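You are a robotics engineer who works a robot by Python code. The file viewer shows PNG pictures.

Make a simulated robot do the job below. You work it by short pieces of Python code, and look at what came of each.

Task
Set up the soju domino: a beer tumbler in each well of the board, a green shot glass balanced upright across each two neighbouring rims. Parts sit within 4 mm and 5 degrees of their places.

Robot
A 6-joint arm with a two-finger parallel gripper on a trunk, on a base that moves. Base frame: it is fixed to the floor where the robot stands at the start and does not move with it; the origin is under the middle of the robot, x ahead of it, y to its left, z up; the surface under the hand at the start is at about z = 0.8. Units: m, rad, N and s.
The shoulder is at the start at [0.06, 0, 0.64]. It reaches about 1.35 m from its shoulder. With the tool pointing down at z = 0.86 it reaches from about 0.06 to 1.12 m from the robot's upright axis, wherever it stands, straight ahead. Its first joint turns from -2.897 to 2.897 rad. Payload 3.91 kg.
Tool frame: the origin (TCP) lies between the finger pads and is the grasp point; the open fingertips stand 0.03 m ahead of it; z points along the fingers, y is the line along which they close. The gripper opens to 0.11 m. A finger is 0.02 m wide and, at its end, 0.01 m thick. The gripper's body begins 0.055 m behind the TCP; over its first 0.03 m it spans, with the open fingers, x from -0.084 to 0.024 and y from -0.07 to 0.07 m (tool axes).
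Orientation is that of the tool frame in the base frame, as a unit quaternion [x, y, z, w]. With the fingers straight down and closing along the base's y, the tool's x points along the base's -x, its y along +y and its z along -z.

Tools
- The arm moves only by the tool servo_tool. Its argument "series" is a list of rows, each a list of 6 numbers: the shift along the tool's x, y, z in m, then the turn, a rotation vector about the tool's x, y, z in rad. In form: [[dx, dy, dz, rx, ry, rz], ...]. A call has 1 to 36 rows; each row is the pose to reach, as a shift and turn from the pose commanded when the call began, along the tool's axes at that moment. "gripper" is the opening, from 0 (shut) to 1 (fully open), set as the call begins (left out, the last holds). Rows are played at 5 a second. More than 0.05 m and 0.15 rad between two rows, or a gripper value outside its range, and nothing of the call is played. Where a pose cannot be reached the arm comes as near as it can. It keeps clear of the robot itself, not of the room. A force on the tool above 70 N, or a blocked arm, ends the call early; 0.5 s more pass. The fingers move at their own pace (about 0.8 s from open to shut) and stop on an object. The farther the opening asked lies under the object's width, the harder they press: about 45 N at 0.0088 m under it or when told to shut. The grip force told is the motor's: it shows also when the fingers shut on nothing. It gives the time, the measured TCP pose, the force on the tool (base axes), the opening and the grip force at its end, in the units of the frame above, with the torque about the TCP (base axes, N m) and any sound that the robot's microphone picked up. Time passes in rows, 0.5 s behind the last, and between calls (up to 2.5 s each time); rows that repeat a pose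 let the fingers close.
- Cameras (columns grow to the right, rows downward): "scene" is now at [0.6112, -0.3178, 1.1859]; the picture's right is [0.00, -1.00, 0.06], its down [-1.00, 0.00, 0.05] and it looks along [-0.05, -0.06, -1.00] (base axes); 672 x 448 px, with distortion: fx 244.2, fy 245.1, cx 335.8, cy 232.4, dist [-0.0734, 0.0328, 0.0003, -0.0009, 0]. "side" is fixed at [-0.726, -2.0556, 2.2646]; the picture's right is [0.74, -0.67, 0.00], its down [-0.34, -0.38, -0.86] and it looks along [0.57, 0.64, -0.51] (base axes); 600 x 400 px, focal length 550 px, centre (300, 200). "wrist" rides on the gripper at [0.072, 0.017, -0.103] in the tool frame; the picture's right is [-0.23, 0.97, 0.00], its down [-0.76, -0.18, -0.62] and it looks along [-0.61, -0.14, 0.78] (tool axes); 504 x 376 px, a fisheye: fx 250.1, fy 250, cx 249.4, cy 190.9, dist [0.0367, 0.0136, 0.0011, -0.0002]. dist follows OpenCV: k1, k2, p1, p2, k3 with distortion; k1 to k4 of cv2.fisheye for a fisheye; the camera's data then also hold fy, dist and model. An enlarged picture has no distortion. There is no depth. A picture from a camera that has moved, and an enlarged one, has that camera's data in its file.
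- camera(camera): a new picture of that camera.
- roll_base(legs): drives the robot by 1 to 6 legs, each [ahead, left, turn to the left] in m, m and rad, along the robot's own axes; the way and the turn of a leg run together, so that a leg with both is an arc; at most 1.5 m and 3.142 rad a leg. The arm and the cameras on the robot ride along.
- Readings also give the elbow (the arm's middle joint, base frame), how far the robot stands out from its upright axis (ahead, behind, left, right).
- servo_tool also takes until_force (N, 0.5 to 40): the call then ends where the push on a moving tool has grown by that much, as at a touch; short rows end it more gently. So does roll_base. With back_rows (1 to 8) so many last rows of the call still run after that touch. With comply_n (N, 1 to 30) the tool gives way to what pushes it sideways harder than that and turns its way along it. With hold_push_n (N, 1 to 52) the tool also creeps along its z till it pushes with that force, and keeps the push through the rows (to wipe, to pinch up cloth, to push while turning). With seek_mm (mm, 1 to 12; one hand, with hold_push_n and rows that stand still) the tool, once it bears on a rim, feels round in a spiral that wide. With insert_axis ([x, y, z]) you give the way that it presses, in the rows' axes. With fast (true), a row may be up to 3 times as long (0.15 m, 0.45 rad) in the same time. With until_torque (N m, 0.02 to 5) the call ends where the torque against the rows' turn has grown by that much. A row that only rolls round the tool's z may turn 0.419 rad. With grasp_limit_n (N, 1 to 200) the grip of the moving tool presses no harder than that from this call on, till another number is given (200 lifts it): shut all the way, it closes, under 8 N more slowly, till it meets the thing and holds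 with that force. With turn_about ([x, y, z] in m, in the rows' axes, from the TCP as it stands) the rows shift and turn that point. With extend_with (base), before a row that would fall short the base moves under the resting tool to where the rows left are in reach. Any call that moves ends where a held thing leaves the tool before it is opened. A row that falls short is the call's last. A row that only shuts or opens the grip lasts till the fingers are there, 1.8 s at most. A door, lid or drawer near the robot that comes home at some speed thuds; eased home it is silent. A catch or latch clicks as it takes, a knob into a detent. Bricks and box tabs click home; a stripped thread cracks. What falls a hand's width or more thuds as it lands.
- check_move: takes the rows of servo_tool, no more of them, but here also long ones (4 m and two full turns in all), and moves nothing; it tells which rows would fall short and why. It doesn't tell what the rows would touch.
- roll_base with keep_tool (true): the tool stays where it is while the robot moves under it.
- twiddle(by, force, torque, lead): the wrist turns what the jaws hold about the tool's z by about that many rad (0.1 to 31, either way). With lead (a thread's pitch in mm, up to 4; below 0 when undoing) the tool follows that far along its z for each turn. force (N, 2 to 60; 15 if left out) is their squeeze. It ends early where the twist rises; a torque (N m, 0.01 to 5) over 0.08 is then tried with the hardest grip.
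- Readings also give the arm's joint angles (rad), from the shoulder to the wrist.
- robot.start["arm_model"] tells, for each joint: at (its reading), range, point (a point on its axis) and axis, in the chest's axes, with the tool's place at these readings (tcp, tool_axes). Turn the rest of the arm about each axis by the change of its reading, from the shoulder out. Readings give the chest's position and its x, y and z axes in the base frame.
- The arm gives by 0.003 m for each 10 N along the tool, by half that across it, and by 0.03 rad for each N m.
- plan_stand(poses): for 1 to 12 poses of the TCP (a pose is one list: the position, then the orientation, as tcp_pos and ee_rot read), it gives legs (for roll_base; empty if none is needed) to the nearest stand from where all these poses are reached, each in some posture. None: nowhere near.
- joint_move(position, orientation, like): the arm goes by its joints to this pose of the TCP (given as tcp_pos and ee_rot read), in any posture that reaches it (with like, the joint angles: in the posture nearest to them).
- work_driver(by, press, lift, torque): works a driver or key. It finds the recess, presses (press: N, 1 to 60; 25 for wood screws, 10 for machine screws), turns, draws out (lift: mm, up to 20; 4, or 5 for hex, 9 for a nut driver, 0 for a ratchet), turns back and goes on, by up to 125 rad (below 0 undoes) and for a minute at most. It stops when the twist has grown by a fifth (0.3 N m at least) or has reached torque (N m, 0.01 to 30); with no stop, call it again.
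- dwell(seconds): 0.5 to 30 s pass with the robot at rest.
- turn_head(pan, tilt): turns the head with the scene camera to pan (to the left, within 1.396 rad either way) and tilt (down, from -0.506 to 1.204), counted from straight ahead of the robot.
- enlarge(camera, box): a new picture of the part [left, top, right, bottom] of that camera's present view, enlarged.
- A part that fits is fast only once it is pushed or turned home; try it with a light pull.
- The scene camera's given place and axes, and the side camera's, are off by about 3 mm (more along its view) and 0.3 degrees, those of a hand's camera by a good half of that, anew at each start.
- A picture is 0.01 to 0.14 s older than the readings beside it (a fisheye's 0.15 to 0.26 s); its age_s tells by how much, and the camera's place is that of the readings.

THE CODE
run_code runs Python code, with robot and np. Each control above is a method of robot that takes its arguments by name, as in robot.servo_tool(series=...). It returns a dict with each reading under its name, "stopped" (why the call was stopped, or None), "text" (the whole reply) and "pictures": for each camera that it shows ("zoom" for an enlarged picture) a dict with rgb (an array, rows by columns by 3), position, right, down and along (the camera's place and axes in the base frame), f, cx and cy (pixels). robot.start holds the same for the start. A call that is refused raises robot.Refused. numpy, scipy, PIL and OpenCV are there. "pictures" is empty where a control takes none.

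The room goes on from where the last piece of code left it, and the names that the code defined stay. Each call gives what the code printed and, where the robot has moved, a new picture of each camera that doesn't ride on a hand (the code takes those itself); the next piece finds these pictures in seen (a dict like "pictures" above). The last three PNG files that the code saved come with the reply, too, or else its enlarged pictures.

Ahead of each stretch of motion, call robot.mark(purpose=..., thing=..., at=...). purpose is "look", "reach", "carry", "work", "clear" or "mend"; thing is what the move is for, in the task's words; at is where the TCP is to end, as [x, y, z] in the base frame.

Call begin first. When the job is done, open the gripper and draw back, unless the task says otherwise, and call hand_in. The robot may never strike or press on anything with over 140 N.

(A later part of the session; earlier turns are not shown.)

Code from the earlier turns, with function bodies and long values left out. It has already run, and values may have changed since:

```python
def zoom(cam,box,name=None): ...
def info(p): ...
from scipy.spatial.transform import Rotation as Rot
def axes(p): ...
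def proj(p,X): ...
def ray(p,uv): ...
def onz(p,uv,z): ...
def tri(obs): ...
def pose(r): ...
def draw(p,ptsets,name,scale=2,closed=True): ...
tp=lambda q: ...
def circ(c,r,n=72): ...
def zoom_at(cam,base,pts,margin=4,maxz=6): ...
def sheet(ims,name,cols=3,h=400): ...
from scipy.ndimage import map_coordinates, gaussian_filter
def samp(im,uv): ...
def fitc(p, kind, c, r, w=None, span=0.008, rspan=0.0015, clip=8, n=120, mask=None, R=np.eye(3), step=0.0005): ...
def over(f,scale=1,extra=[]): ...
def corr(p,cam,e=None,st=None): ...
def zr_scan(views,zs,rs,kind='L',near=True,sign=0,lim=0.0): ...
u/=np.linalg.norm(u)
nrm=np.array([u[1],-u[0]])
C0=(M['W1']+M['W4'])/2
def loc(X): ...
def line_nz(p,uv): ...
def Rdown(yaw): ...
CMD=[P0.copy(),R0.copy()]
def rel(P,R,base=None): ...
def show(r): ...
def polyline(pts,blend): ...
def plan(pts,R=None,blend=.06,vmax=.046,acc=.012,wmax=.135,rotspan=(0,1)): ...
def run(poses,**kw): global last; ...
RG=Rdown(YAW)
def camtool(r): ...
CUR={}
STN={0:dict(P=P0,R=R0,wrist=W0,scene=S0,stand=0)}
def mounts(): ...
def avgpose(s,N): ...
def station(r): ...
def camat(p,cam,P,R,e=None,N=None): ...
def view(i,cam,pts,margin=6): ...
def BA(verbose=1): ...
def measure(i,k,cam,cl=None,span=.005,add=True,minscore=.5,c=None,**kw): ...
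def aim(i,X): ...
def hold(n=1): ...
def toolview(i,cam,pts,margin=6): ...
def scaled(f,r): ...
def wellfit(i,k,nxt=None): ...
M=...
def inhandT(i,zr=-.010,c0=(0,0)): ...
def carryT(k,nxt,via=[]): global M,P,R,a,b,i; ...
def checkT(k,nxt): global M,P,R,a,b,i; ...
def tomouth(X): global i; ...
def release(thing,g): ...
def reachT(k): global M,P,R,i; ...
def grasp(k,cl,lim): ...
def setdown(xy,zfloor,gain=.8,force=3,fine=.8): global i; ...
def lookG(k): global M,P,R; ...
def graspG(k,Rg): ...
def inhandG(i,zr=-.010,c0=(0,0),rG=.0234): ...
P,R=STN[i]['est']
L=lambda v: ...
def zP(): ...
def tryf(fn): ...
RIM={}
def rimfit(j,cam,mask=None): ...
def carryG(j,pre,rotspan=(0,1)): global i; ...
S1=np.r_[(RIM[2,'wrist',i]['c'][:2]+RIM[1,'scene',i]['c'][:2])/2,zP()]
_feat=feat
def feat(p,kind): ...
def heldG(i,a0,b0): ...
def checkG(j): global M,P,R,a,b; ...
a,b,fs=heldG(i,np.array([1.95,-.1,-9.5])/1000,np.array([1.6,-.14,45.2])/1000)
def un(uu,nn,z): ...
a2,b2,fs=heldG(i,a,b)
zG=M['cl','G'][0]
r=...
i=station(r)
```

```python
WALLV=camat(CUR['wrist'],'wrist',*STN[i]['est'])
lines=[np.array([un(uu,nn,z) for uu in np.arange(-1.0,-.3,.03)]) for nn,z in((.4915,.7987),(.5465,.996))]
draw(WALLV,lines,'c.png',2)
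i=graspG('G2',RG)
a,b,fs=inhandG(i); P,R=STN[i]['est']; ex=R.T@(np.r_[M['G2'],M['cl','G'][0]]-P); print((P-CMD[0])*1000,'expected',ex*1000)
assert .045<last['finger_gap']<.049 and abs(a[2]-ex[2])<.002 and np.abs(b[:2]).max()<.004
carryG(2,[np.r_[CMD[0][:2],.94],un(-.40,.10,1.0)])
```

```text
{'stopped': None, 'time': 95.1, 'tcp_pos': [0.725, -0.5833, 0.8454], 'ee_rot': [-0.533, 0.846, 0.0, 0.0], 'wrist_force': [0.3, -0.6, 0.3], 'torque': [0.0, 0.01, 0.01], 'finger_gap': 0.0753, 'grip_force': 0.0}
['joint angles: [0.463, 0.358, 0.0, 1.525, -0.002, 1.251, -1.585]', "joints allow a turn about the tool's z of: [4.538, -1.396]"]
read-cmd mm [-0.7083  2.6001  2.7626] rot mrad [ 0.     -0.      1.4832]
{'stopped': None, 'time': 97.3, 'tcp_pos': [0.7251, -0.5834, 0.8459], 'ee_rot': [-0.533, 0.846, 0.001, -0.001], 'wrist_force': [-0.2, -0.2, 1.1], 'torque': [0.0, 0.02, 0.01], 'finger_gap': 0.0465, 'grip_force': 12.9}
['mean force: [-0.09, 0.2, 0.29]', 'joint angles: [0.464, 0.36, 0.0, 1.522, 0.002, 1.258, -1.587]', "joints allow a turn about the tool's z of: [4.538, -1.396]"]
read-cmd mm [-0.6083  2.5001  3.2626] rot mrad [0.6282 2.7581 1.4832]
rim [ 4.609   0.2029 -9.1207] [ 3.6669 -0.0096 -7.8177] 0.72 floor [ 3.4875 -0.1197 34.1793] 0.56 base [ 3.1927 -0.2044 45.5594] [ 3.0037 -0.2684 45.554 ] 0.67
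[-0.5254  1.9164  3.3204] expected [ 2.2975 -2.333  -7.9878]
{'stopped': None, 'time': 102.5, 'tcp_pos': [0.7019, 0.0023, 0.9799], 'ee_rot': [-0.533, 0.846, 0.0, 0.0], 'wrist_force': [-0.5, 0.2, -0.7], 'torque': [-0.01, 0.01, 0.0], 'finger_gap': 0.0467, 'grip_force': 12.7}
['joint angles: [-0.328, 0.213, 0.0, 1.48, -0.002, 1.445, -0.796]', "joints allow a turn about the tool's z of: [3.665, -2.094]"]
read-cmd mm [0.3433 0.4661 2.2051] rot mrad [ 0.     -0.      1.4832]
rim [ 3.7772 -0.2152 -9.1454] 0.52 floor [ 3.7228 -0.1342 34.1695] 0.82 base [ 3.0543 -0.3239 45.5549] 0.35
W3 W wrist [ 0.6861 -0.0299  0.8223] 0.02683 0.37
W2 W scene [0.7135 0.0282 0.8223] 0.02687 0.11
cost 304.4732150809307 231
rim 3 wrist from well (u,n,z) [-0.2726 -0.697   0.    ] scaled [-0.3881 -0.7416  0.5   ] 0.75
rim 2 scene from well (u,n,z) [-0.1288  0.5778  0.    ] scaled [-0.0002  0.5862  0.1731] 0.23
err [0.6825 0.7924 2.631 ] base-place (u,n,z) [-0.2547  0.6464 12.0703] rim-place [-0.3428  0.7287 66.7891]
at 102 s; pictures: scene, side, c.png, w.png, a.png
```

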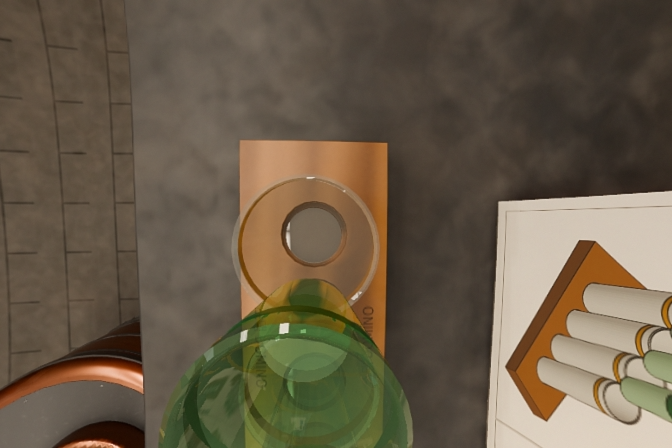

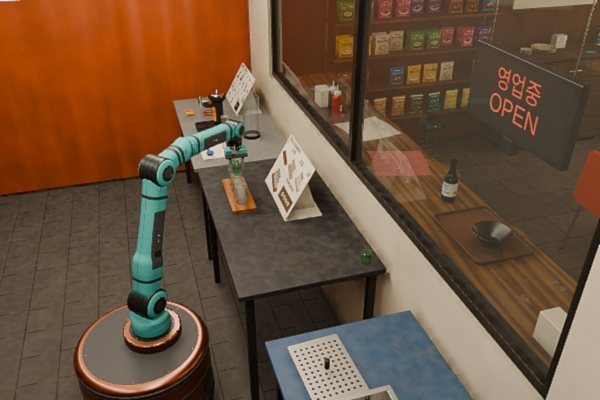

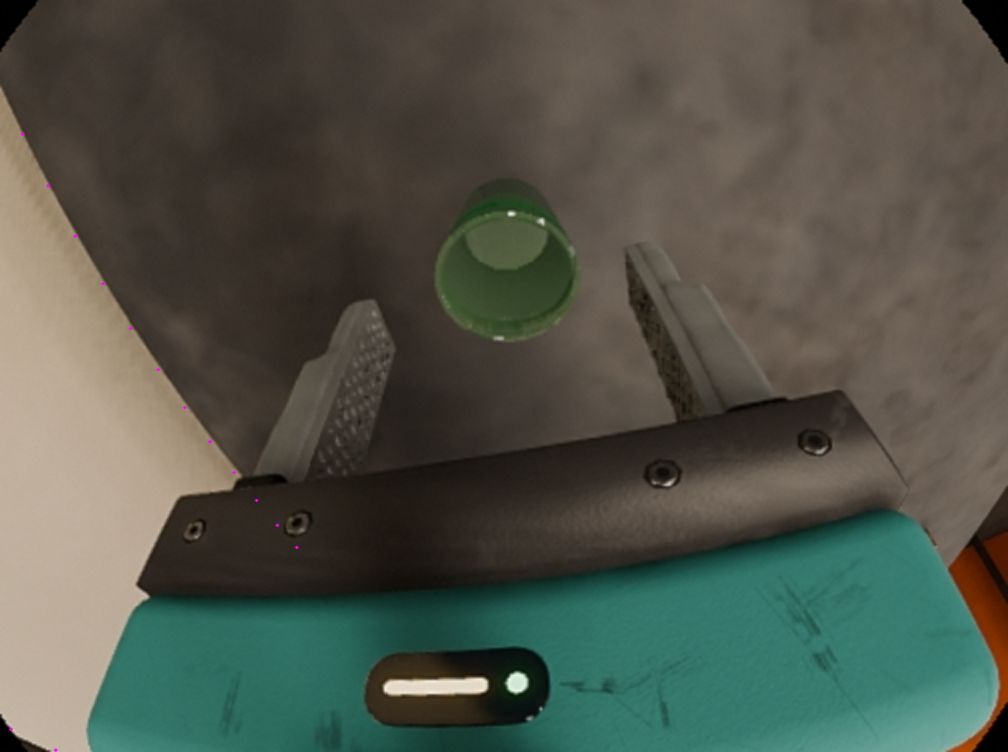

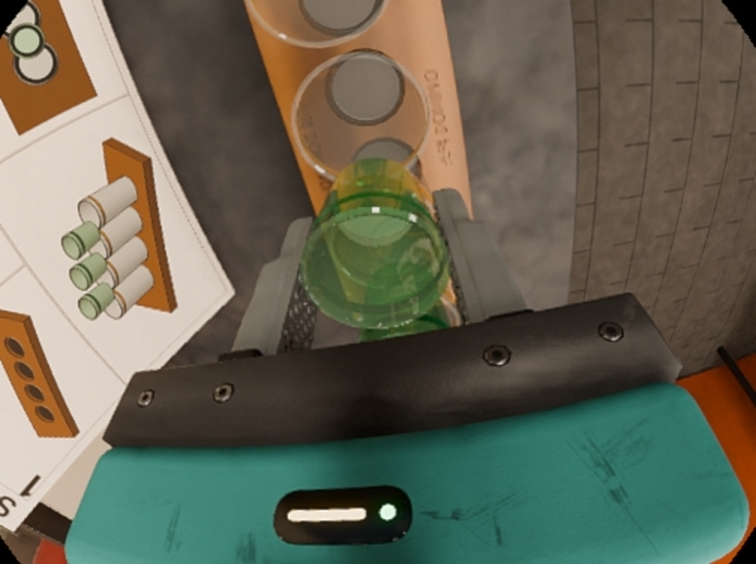

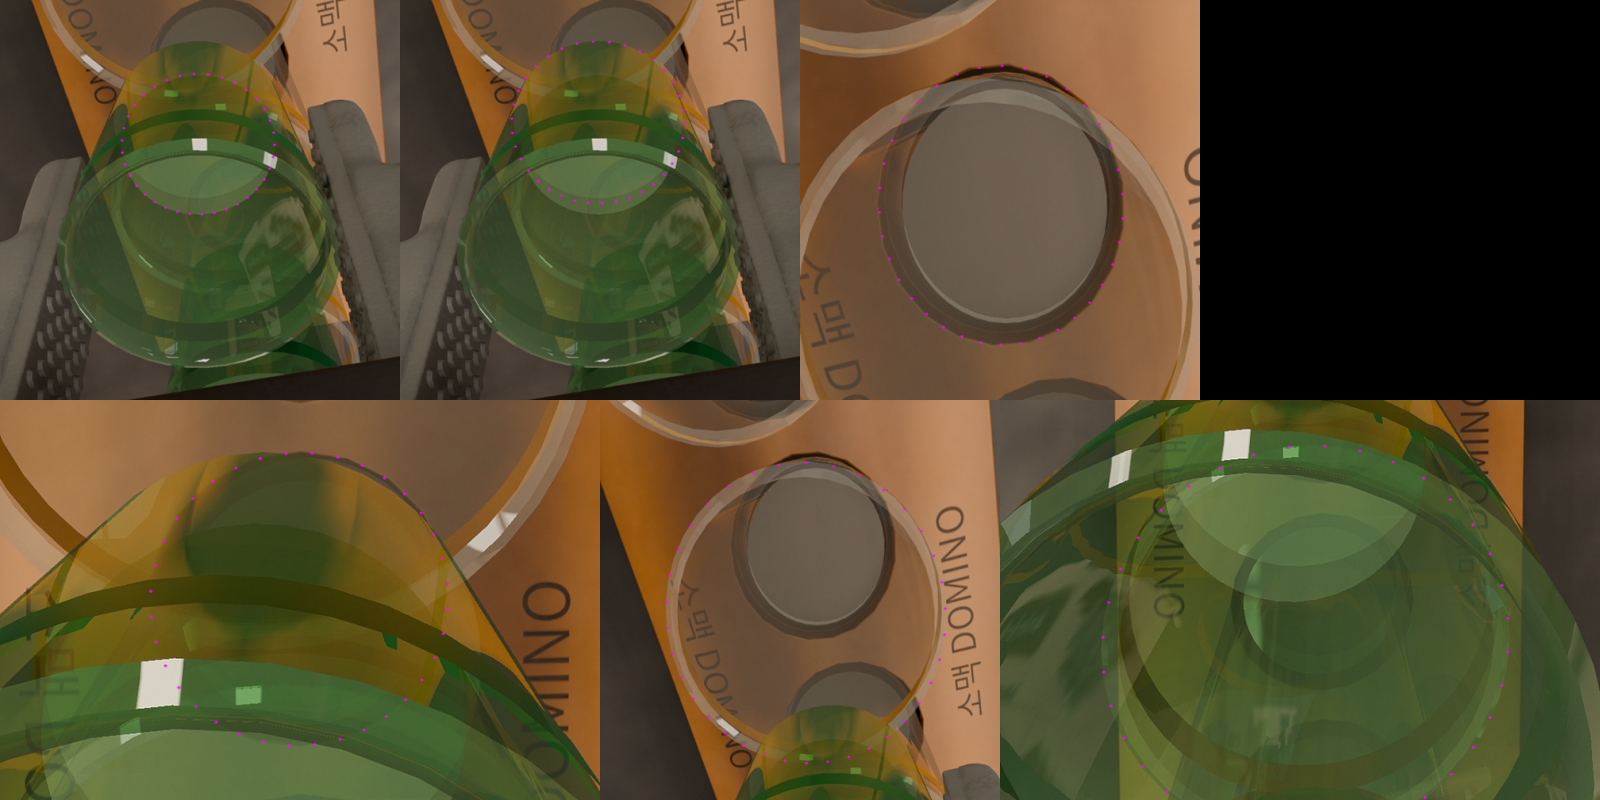

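```python
setdown((M['W2']+M['W3'])/2-.0004*u+.0001*nrm,zP()+.0003,gain=.9,force=2.5,fine=.7)
tryf(lambda:measure(i,'W1','scene',minscore=.25))
checkG(2)
```

```text
{'stopped': "stopped in row 7: the force on the tool changed by as much as was asked; the commanded pose now lies on the row's line, as far along as the tool got", 'time': 104.5, 'tcp_pos': [0.702, 0.0027, 0.9701], 'ee_rot': [-0.533, 0.846, 0.0, -0.001], 'wrist_force': [-0.3, 0.6, -0.8], 'torque': [-0.02, -0.01, -0.02], 'finger_gap': 0.0467, 'grip_force': 12.7}
['joint angles: [-0.33, 0.213, 0.0, 1.497, -0.002, 1.428, -0.794]', "joints allow a turn about the tool's z of: [3.665, -2.094]", "stopped in row 7: the force on the tool changed by as much as was asked; the commanded pose now lies on the row's line, as far along as the tool got"]
read-cmd mm [0.9431 0.771  7.8092] rot mrad [-1.065   1.6931  1.4832]
W1 W scene [0.7412 0.0855 0.8224] 0.02683 0.39
rim [ 4.069  -0.1135 -9.1452] 0.5 floor [ 3.5816 -0.2475 34.1545] 0.82 base [ 3.1642 -0.2979 45.5731] 0.37
W3 W wrist [ 0.6867 -0.0279  0.8224] 0.02677 0.36
W2 W scene [0.7141 0.0287 0.8224] 0.02681 0.12
cost 308.78573269914347 237
rim 3 wrist from well (u,n,z) [-0.0765 -0.8142  0.    ] scaled [-0.0244 -0.7944 -0.207 ] 0.76
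rim 2 scene from well (u,n,z) [-0.7435  1.0012  0.    ] scaled [-0.9148  0.9924 -0.2051] 0.21
err [0.6278 0.4322 2.4831] base-place (u,n,z) [-0.612   0.4822  1.5474] rim-place [-1.1748  0.3135 56.2476]
at 104 s; pictures: scene, side, a.png
```

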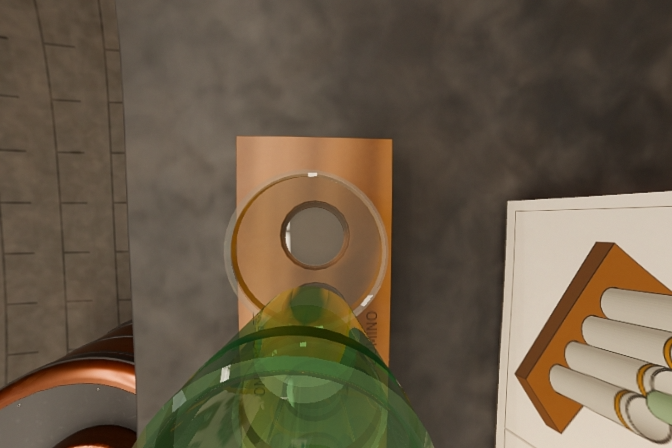

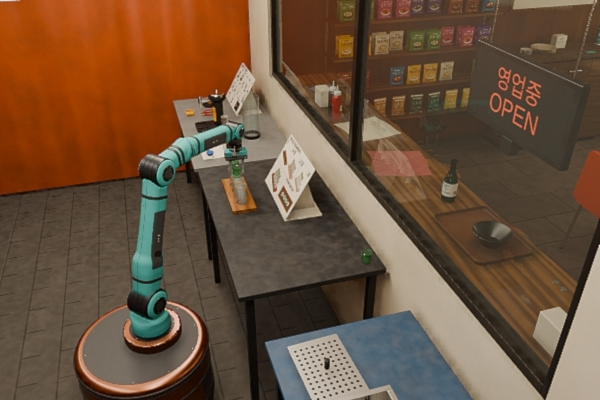

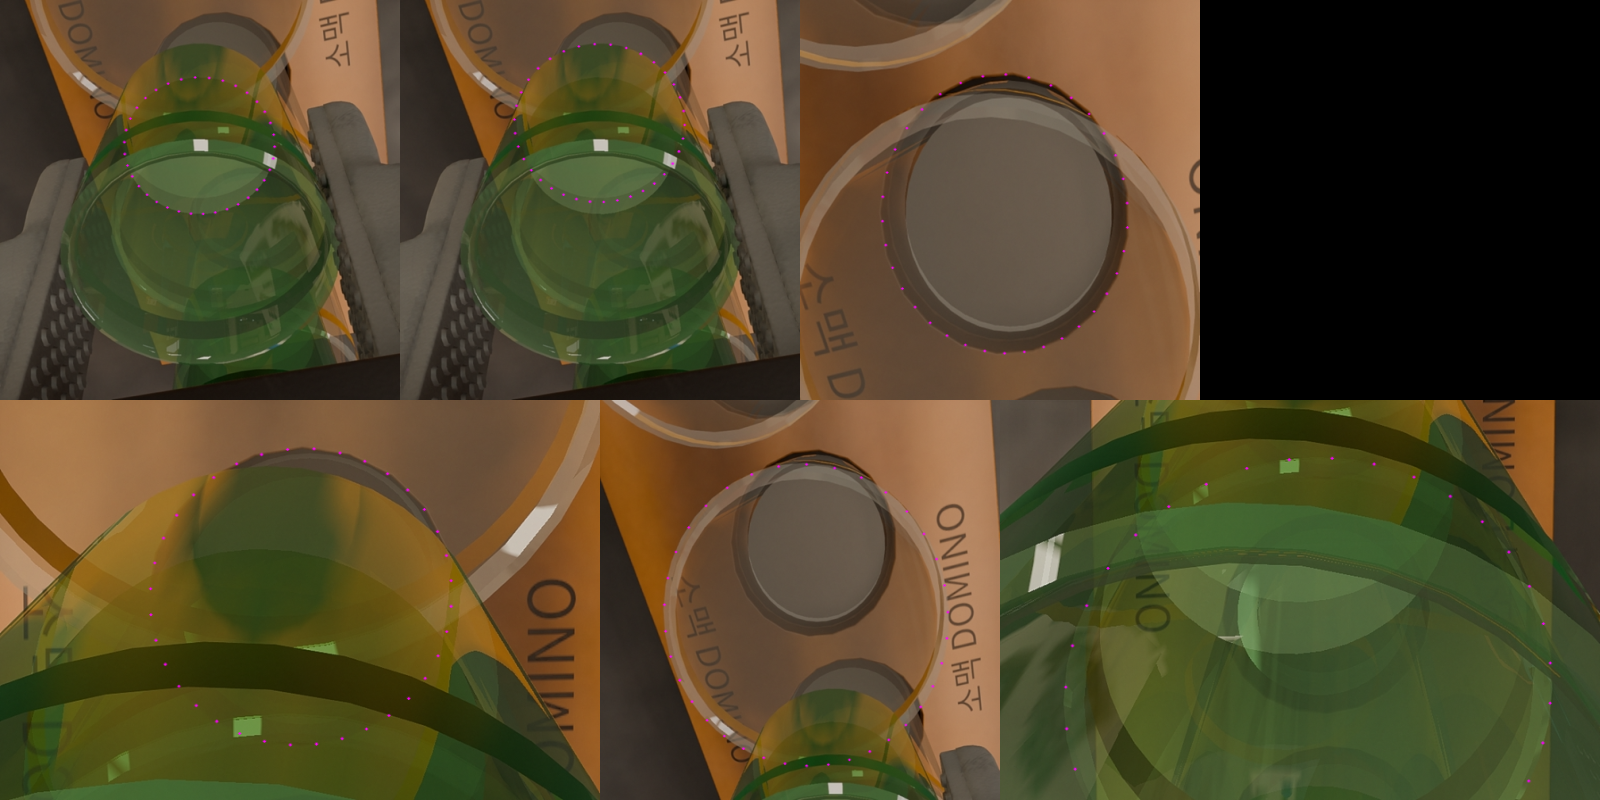

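```python
release('green shot glass',.68)
i=station(last); a2,b2,fs=heldG(i,a,b)
zG=M['cl','G'][0]
g3=loc(M['G3'])[0]; print(g3)
pl=plan([np.r_[CMD[0][:2],1.045],un(-.42,.12,1.01),un(g3[0]+.005,g3[1]-.008,.93),un(g3[0],g3[1]-.003,zG+.042)],RG,blend=[.05,.12,.05])
print(len(pl)); print(robot.check_move(series=[rel(*x) for x in pl]+[rel(np.r_[M['G3'],zG-.013],RG)])['text'])
# width of the gripper's body from the side picture at the start: body ends
pz=zoom('side',[205,125,270,190]); pz=corr(pz,'side'); P,R=STN[i]['est']
draw(pz,[P+np.array([[.024,y,-.055] for y in(-.07,-.06,0,.06,.07)])@R.T],'b.png',2)
```

```text
{'stopped': None, 'time': 105.0, 'tcp_pos': [0.7017, 0.0032, 0.9697], 'ee_rot': [-0.533, 0.846, 0.0, -0.001], 'wrist_force': [-0.7, -0.3, 0.3], 'torque': [-0.02, -0.02, 0.03], 'finger_gap': 0.0743, 'grip_force': 0.1}
['mean force: [0.3, -0.12, -0.32]', 'joint angles: [-0.33, 0.213, 0.0, 1.499, -0.002, 1.428, -0.792]', "joints allow a turn about the tool's z of: [3.665, -2.094]"]
read-cmd mm [0.6431 1.271  2.4241] rot mrad [-1.065   1.6931  1.4832]
rim [ 3.7269 -0.0171 -9.1488] 0.45 floor [ 3.703  -0.4168 34.1527] 0.8 base [ 3.215  -0.5626 45.5509] 0.34
[-0.709   0.4266]
24
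every row is in reach
at 105 s; pictures: scene, side, b.png
```

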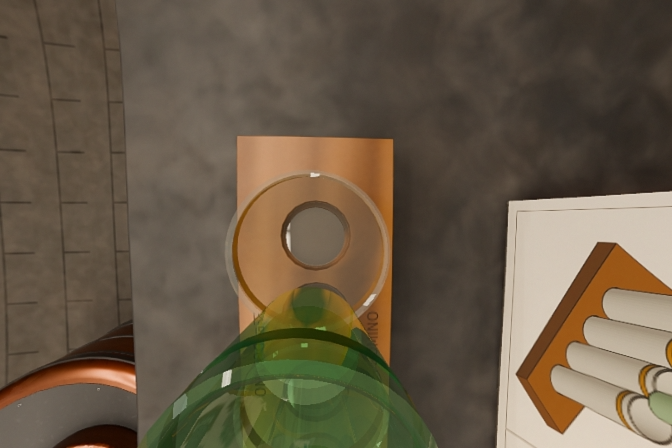

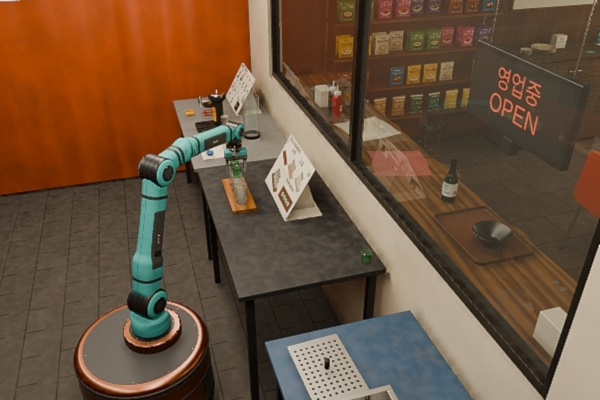

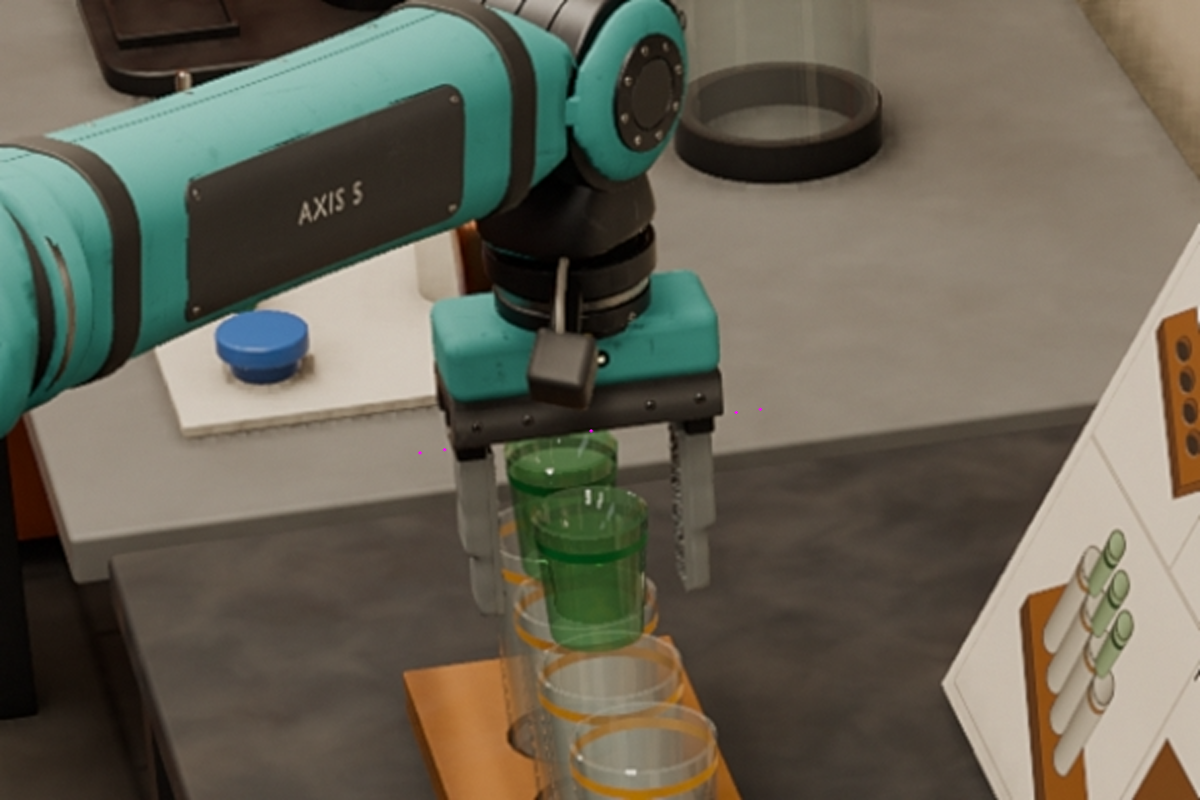

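```python
robot.mark(purpose='reach',thing='green shot glass',at=[*map(float,M['G3']),float(zG-.01)])
r=run(plan([np.r_[CMD[0][:2],1.045],un(-.42,.12,1.01),np.r_[M['G3'],.93],np.r_[M['G3'],zG+.041]],RG,blend=[.05,.12,.05]))
i=station(r)
vs=lookG('G3')
pz=zoom('side',[110,140,420,340],'b.png')
```

```text
{'stopped': None, 'time': 111.3, 'tcp_pos': [0.7786, -0.8215, 0.9001], 'ee_rot': [-0.533, 0.846, 0.0, -0.001], 'wrist_force': [-0.1, -0.1, 0.0], 'torque': [0.0, 0.01, 0.0], 'finger_gap': 0.0743, 'grip_force': 0.2}
['joint angles: [0.661, 0.682, 0.0, 0.899, 0.0, 1.555, -1.785]', "joints allow a turn about the tool's z of: [4.712, -1.222]"]
read-cmd mm [-0.9134  1.6353  5.1603] rot mrad [-1.065   1.6931  1.4832]
G3 G wrist [ 0.7804 -0.8213  0.8539] 0.02426 0.59
cost 316.6629155281603 240
err [-1.5814  0.776   4.6183] in tool [-0.9213 -1.7956 45.1982] [-0.0002  0.0017  0.001 ]
at 111 s; pictures: scene, side, a.png, b.png
```

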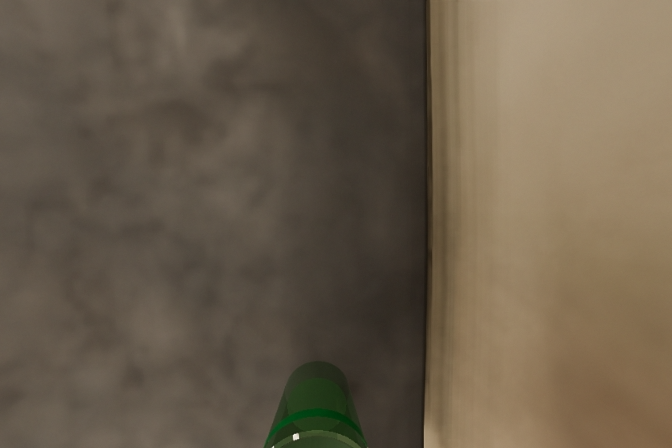

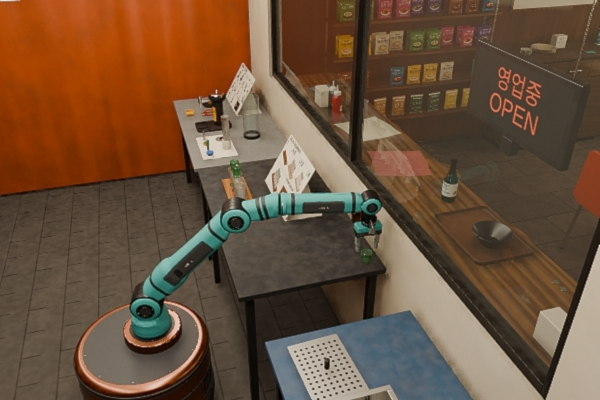

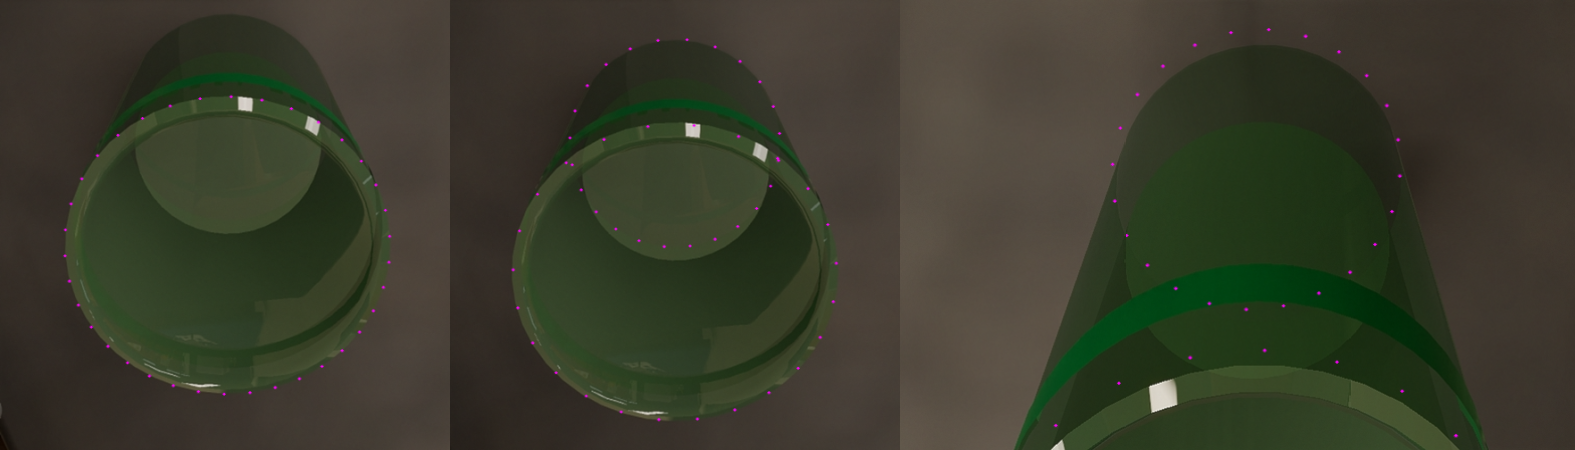

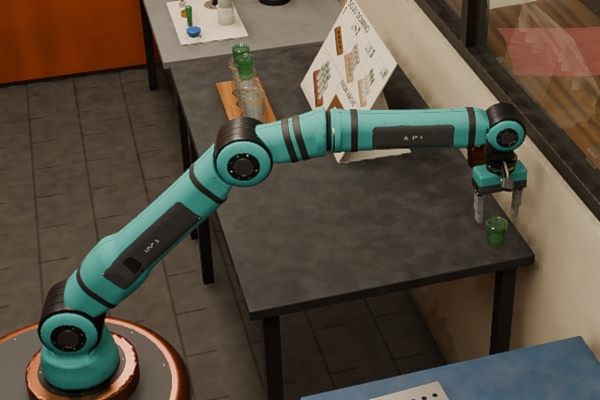

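```python
M['G3']=M['G3']-.001*u
i=graspG('G3',RG)
a,b,fs=inhandG(i); P,R=STN[i]['est']; ex=R.T@(np.r_[M['G3'],M['cl','G'][0]]-P); print((P-CMD[0])*1000,'expected',ex*1000)
sheet([over(f) for f in fs],'a.png',h=450)
```

```text
{'stopped': None, 'time': 112.7, 'tcp_pos': [0.7797, -0.8224, 0.8443], 'ee_rot': [-0.533, 0.846, 0.001, -0.001], 'wrist_force': [-0.1, -0.5, -0.5], 'torque': [0.0, -0.01, 0.01], 'finger_gap': 0.0743, 'grip_force': 0.0}
['joint angles: [0.661, 0.684, 0.0, 0.998, 0.0, 1.456, -1.784]', "joints allow a turn about the tool's z of: [4.712, -1.222]"]
read-cmd mm [-1.0043  1.4352  3.6383] rot mrad [0.6282 2.7581 1.4832]
{'stopped': None, 'time': 115.2, 'tcp_pos': [0.7798, -0.8228, 0.8443], 'ee_rot': [-0.533, 0.846, 0.0, 0.002], 'wrist_force': [-0.7, 0.0, 0.5], 'torque': [-0.02, 0.01, -0.01], 'finger_gap': 0.0471, 'grip_force': 13.2}
['mean force: [-0.09, 0.07, -0.06]', 'joint angles: [0.661, 0.684, 0.0, 0.998, 0.003, 1.454, -1.785]', "joints allow a turn about the tool's z of: [4.712, -1.222]"]
read-cmd mm [-0.9043  1.0352  3.6383] rot mrad [ 2.1299 -3.3862  1.4832]
rim [  1.0487  -0.0574 -10.5205] [  1.756    0.098  -11.4372] 0.79 floor [ 0.7939  0.1182 32.7795] 0.68 base [ 0.7268  0.1644 44.1781] [ 0.4457  0.124  44.1766] 0.54
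[-1.2176  1.0291  3.6289] expected [  0.3552  -0.1463 -10.0668]
at 115 s; pictures: scene, side, a.png
```

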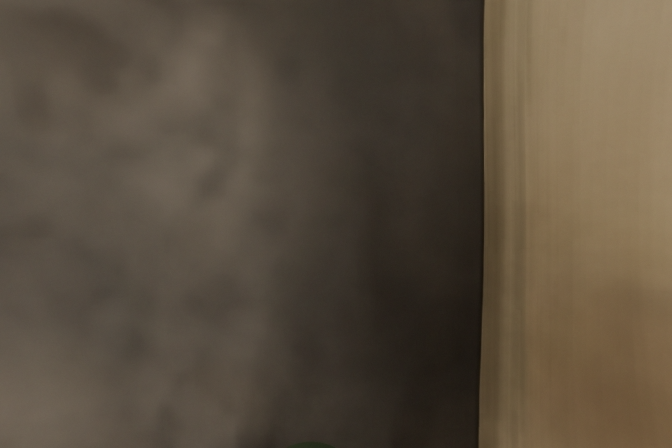

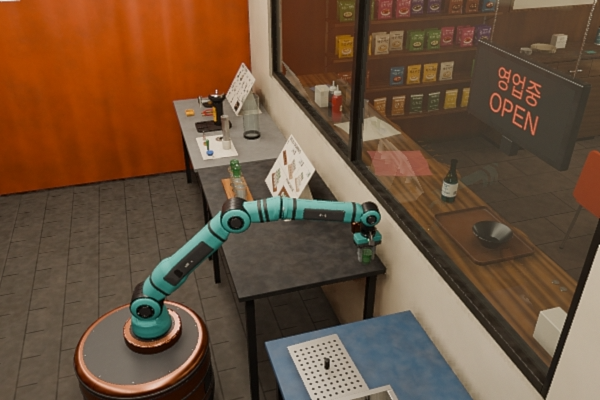

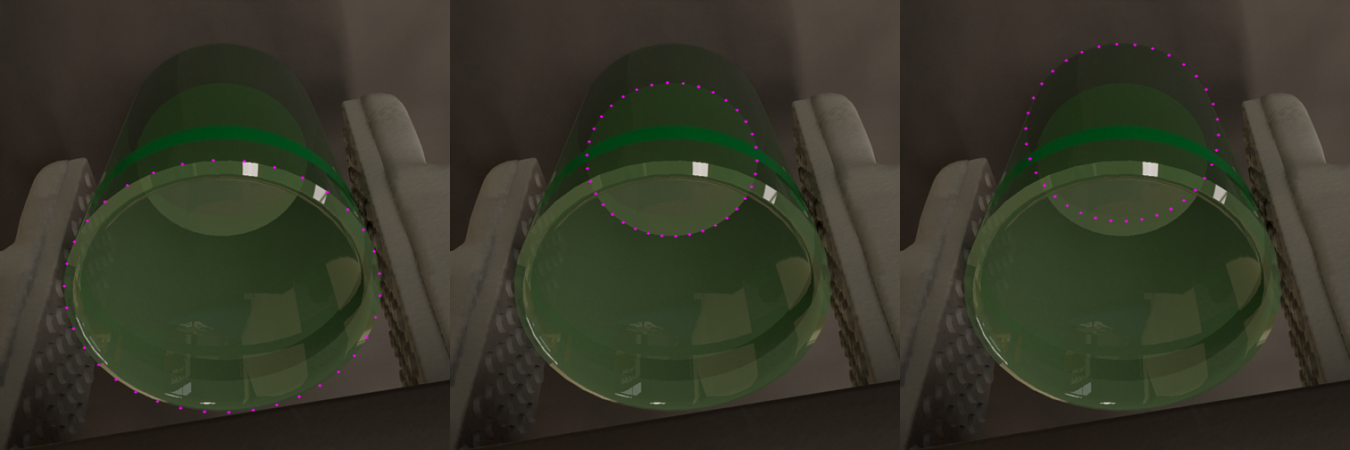

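```python
CMD[0][2]+=.002
carryG(3,[np.r_[CMD[0][:2],.925],un(-.42,.12,1.0)])
```

```text
{'stopped': None, 'time': 121.4, 'tcp_pos': [0.6731, -0.0589, 0.98], 'ee_rot': [-0.533, 0.846, -0.001, 0.001], 'wrist_force': [1.0, -0.1, -1.4], 'torque': [-0.01, -0.02, 0.0], 'finger_gap': 0.0471, 'grip_force': 13.8}
['joint angles: [-0.258, 0.134, 0.0, 1.583, 0.0, 1.419, -0.866]', "joints allow a turn about the tool's z of: [3.84, -2.094]"]
read-cmd mm [-0.3602 -1.5663  3.3807] rot mrad [-0.6282 -2.7581  1.4832]
rim [  1.0276  -0.0562 -10.5206] 0.73 floor [ 0.7312  0.1337 32.778 ] 0.83 base [ 0.4848  0.102  44.1769] 0.35
W4 W wrist [ 0.6599 -0.0865  0.8226] 0.02684 0.4
W3 W scene [ 0.6867 -0.0293  0.8226] 0.02693 0.06
cost 321.470526071903 243
rim 4 wrist from well (u,n,z) [-1.2471  0.6724  0.    ] scaled [-1.3928  0.6136  0.5758] 0.75
rim 3 scene from well (u,n,z) [-0.1666 -1.171   0.    ] scaled [ 0.1947 -1.1404  0.5075] 0.33
err [-0.5754 -0.1416  2.4277] base-place (u,n,z) [-1.077  -0.0679 11.9109] rim-place [-1.5523  0.1288 66.6085]
at 121 s; pictures: scene, side, w.png, a.png
```

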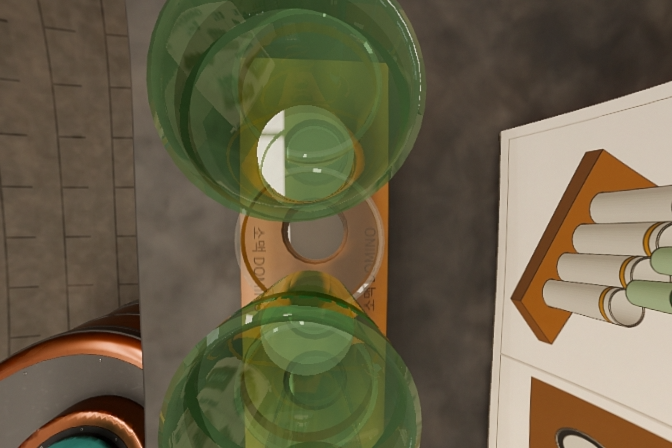

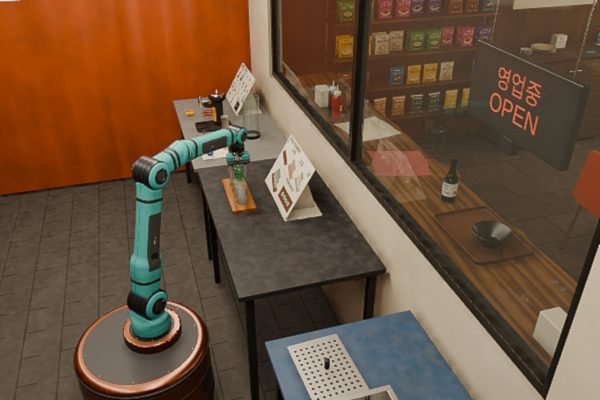

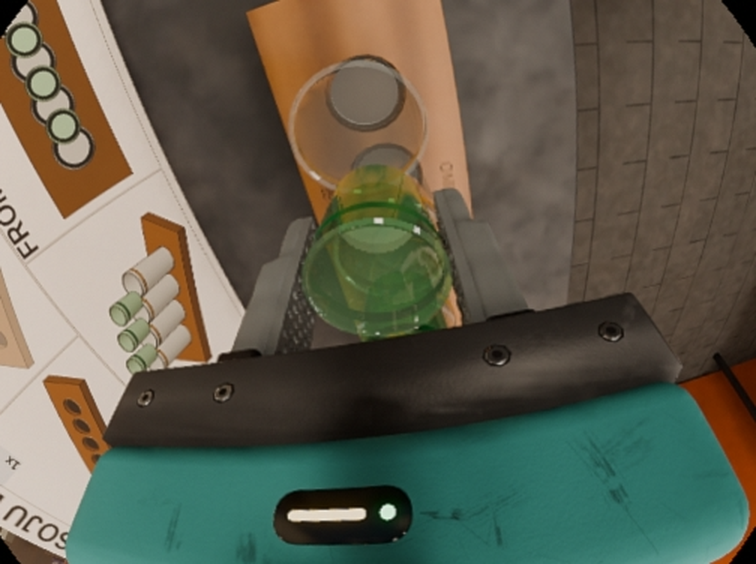

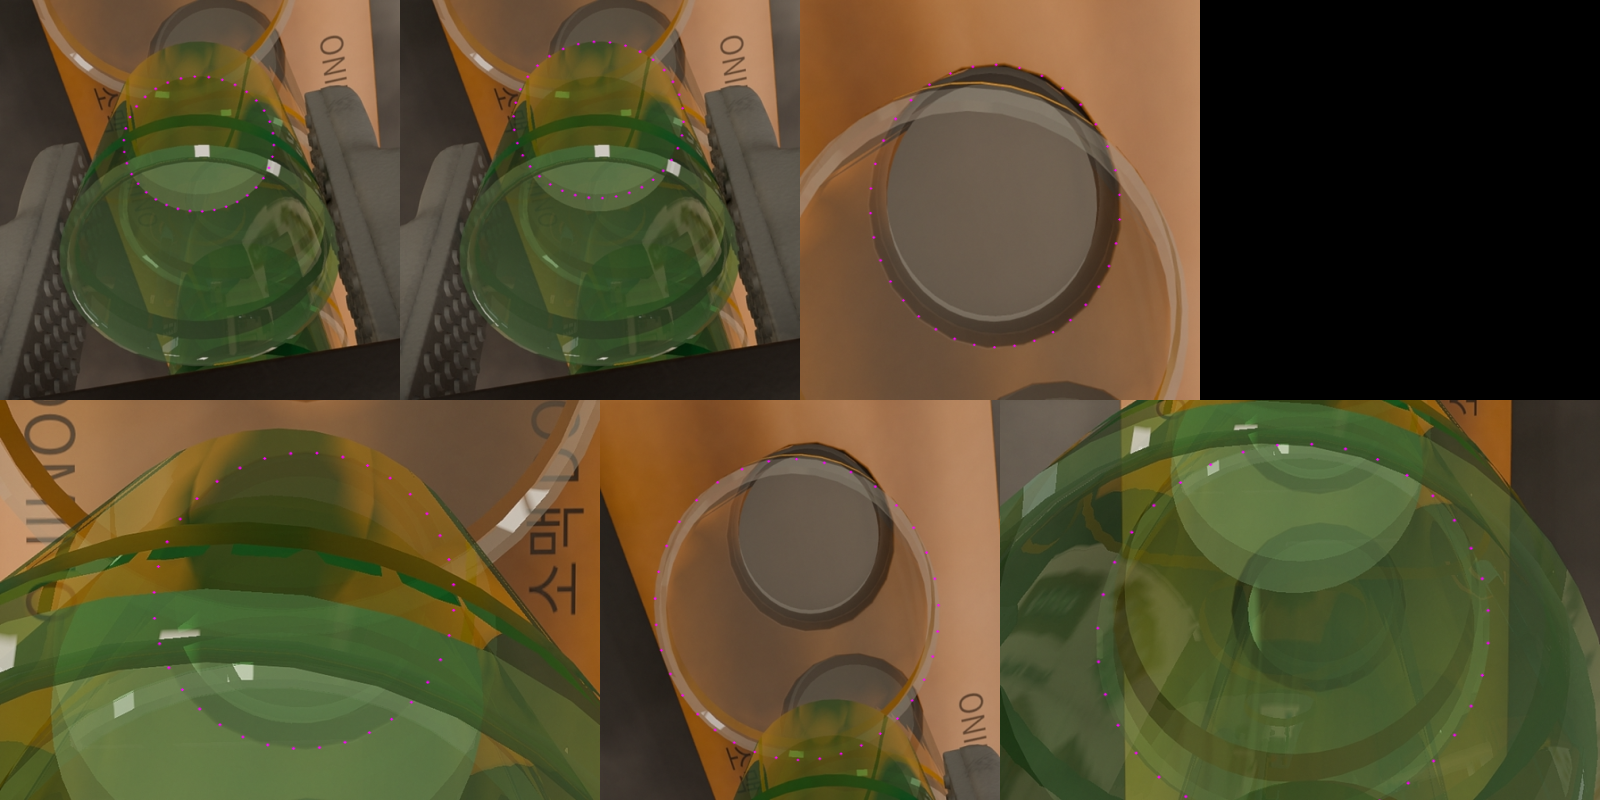

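```python
setdown((M['W3']+M['W4'])/2-.0004*u,zP()+.0006,gain=.9,force=2.5,fine=.7)
tryf(lambda:measure(i,'W2','scene',minscore=.25))
checkG(3)
```

```text
{'stopped': "stopped in row 8: the force on the tool changed by as much as was asked; the commanded pose now lies on the row's line, as far along as the tool got", 'time': 123.5, 'tcp_pos': [0.6735, -0.0562, 0.9677], 'ee_rot': [-0.533, 0.846, -0.001, 0.001], 'wrist_force': [-0.2, 1.0, 1.4], 'torque': [0.0, -0.02, -0.01], 'finger_gap': 0.0471, 'grip_force': 13.0}
['joint angles: [-0.26, 0.14, 0.0, 1.597, 0.0, 1.4, -0.864]', "joints allow a turn about the tool's z of: [3.84, -2.094]", "stopped in row 8: the force on the tool changed by as much as was asked; the commanded pose now lies on the row's line, as far along as the tool got"]
read-cmd mm [-0.2791  0.6109  6.0849] rot mrad [-0.6282 -2.7581  1.4832]
W2 W scene [0.7135 0.0282 0.8227] 0.02684 0.21
rim [  1.0293  -0.0624 -10.5206] 0.69 floor [ 0.711   0.1175 32.7779] 0.81 base [ 0.4322  0.125  44.1764] 0.37
W4 W wrist [ 0.6592 -0.0855  0.8227] 0.02676 0.4
W3 W scene [ 0.6863 -0.0287  0.8227] 0.0269 0.1
cost 321.6098725371649 246
rim 4 wrist from well (u,n,z) [-1.1985  0.5361  0.    ] scaled [-1.2018  0.5348  0.0127] 0.76
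rim 3 scene from well (u,n,z) [-0.2154 -0.8003  0.    ] scaled [-0.2072 -0.7996  0.0099] 0.21
err [0.2531 0.8266 2.4691] base-place (u,n,z) [0.7839 0.3813 1.0929] rim-place [ 0.302   0.5222 55.7906]
at 123 s; pictures: scene, side, a.png
```

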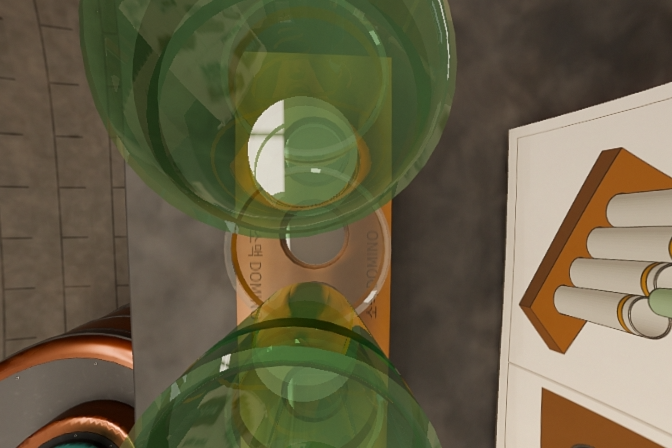

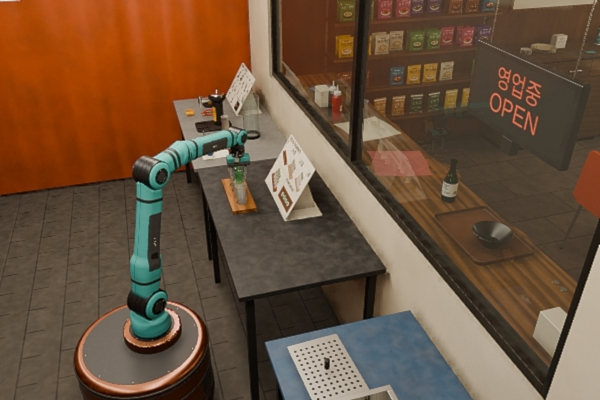

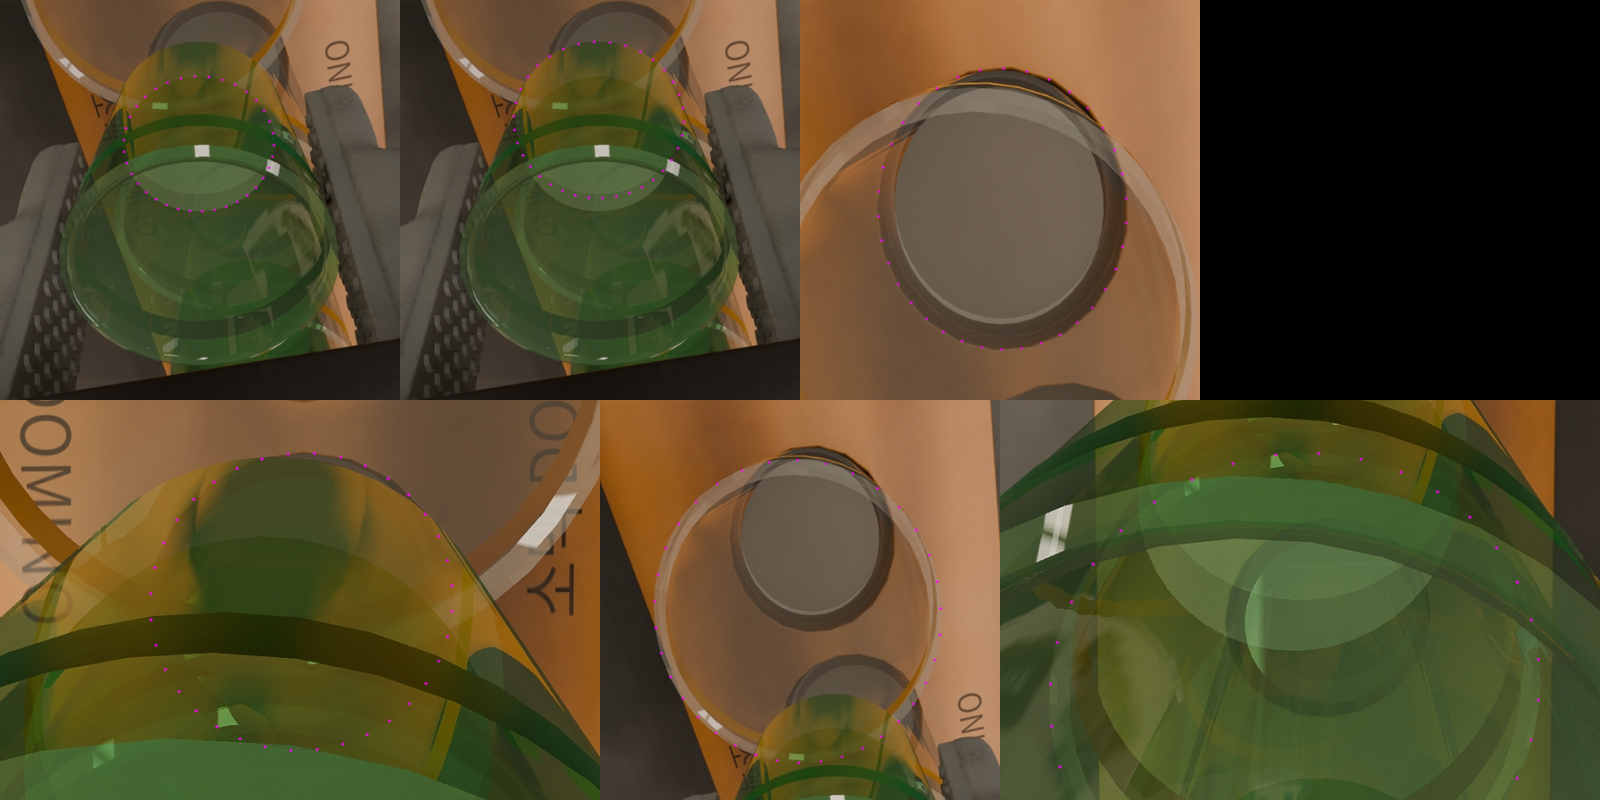

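```python
end=un(-.12,-.05,1.13)
robot.mark(purpose='clear',thing='green shot glass',at=[float(x) for x in end])
r=run(hold(),gripper=1)
assert r['finger_gap']>.1
r=run(plan([np.r_[CMD[0][:2],1.06],end],blend=.04))
i=station(r)
fs=[tryf(lambda:measure(i,'W%d'%k,'scene',minscore=.25)) for k in(1,2,3,4)]
M=BA(0)
fs=[]
for j in(1,2,3,4): fs.append(rimfit(j,'scene'))
for j in(1,2,3):
    S=(M['W%d'%j]+M['W%d'%(j+1)])/2; ct=np.r_[S,zP()+.0547]; cf=np.r_[S,zP()+.0114]
    v=view(i,'scene',np.r_[circ(ct,.028),circ(np.r_[S,zP()],.024)])
    f1=fitc(v,'G',ct,.0237,w=.002,span=.005,rspan=0,clip=5); f2=fitc(v,'G',cf,.0165,span=.004,rspan=0,clip=5)
    print('shot',j,'rim',L(f1['c']-ct),round(f1['score'],2),'floor',L(f2['c']-cf),round(f2['score'],2),'tilt deg',np.degrees(np.linalg.norm((f1['c']-f2['c'])[:2])/.0433))
    f1['extra']=[circ(f2['c'],.0165,24)]; fs.append(f1)
sheet([over(f,extra=f.get('extra',[])) for f in fs],'a.png',h=300,cols=4)
zoom('scene',[280,100,470,350],'b.png'); _=zoom('side',[195,140,285,220],'c.png')
```

```text
{'stopped': None, 'time': 124.2, 'tcp_pos': [0.6744, -0.0552, 0.9679], 'ee_rot': [-0.533, 0.846, 0.0, 0.0], 'wrist_force': [0.5, 1.0, -0.5], 'torque': [0.01, -0.03, 0.01], 'finger_gap': 0.1098, 'grip_force': 0.1}
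['mean force: [-0.28, 0.41, 0.04]', 'joint angles: [-0.262, 0.141, 0.0, 1.593, 0.0, 1.403, -0.862]', "joints allow a turn about the tool's z of: [3.84, -2.094]"]
read-cmd mm [0.6209 1.6109 2.138 ] rot mrad [ 0.     -0.      1.4832]
{'stopped': None, 'time': 126.2, 'tcp_pos': [0.6053, -0.0844, 1.1315], 'ee_rot': [-0.533, 0.846, 0.001, 0.001], 'wrist_force': [0.4, -0.5, 0.2], 'torque': [-0.02, 0.01, 0.0], 'finger_gap': 0.1098, 'grip_force': 0.1}
['joint angles: [-0.246, 0.03, 0.0, 1.428, 0.0, 1.681, -0.878]', "joints allow a turn about the tool's z of: [3.84, -2.094]"]
read-cmd mm [0.27   1.4404 1.5   ] rot mrad [ 2.7581 -0.6282  1.4832]
W1 W scene [0.741  0.0855 0.8227] 0.02682 0.32
W2 W scene [0.7137 0.0285 0.8227] 0.02685 0.4
W3 W scene [ 0.6866 -0.0284  0.8227] 0.02684 0.36
W4 W scene [ 0.6593 -0.0853  0.8227] 0.0268 0.34
cost 322.7998909667269 258
rim 1 scene from well (u,n,z) [-1.105  -0.2272  0.    ] scaled [-1.4515 -0.3671  0.7944] 0.56
rim 2 scene from well (u,n,z) [-1.0851  0.8668  0.    ] scaled [-1.1907  0.7625  0.576 ] 0.56
rim 3 scene from well (u,n,z) [-0.2694 -0.8582  0.    ] scaled [-0.2345 -0.9511  0.5324] 0.62
rim 4 scene from well (u,n,z) [-1.3891  0.4648  0.    ] scaled [-1.3053  0.418   0.2599] 0.6
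shot 1 rim [-1.5108  0.0597  0.    ] 0.35 floor [-0.6605  0.0352  0.    ] 0.47 tilt deg 1.1256998284897948
shot 2 rim [-0.7243 -0.0577  0.    ] 0.33 floor [-0.5681  0.4475  0.    ] 0.64 tilt deg 0.699648931498522
shot 3 rim [0.7124 0.8104 0.    ] 0.35 floor [0.267  0.8208 0.    ] 0.53 tilt deg 0.5895654339924239
at 126 s; pictures: scene, side, a.png, b.png, c.png
```

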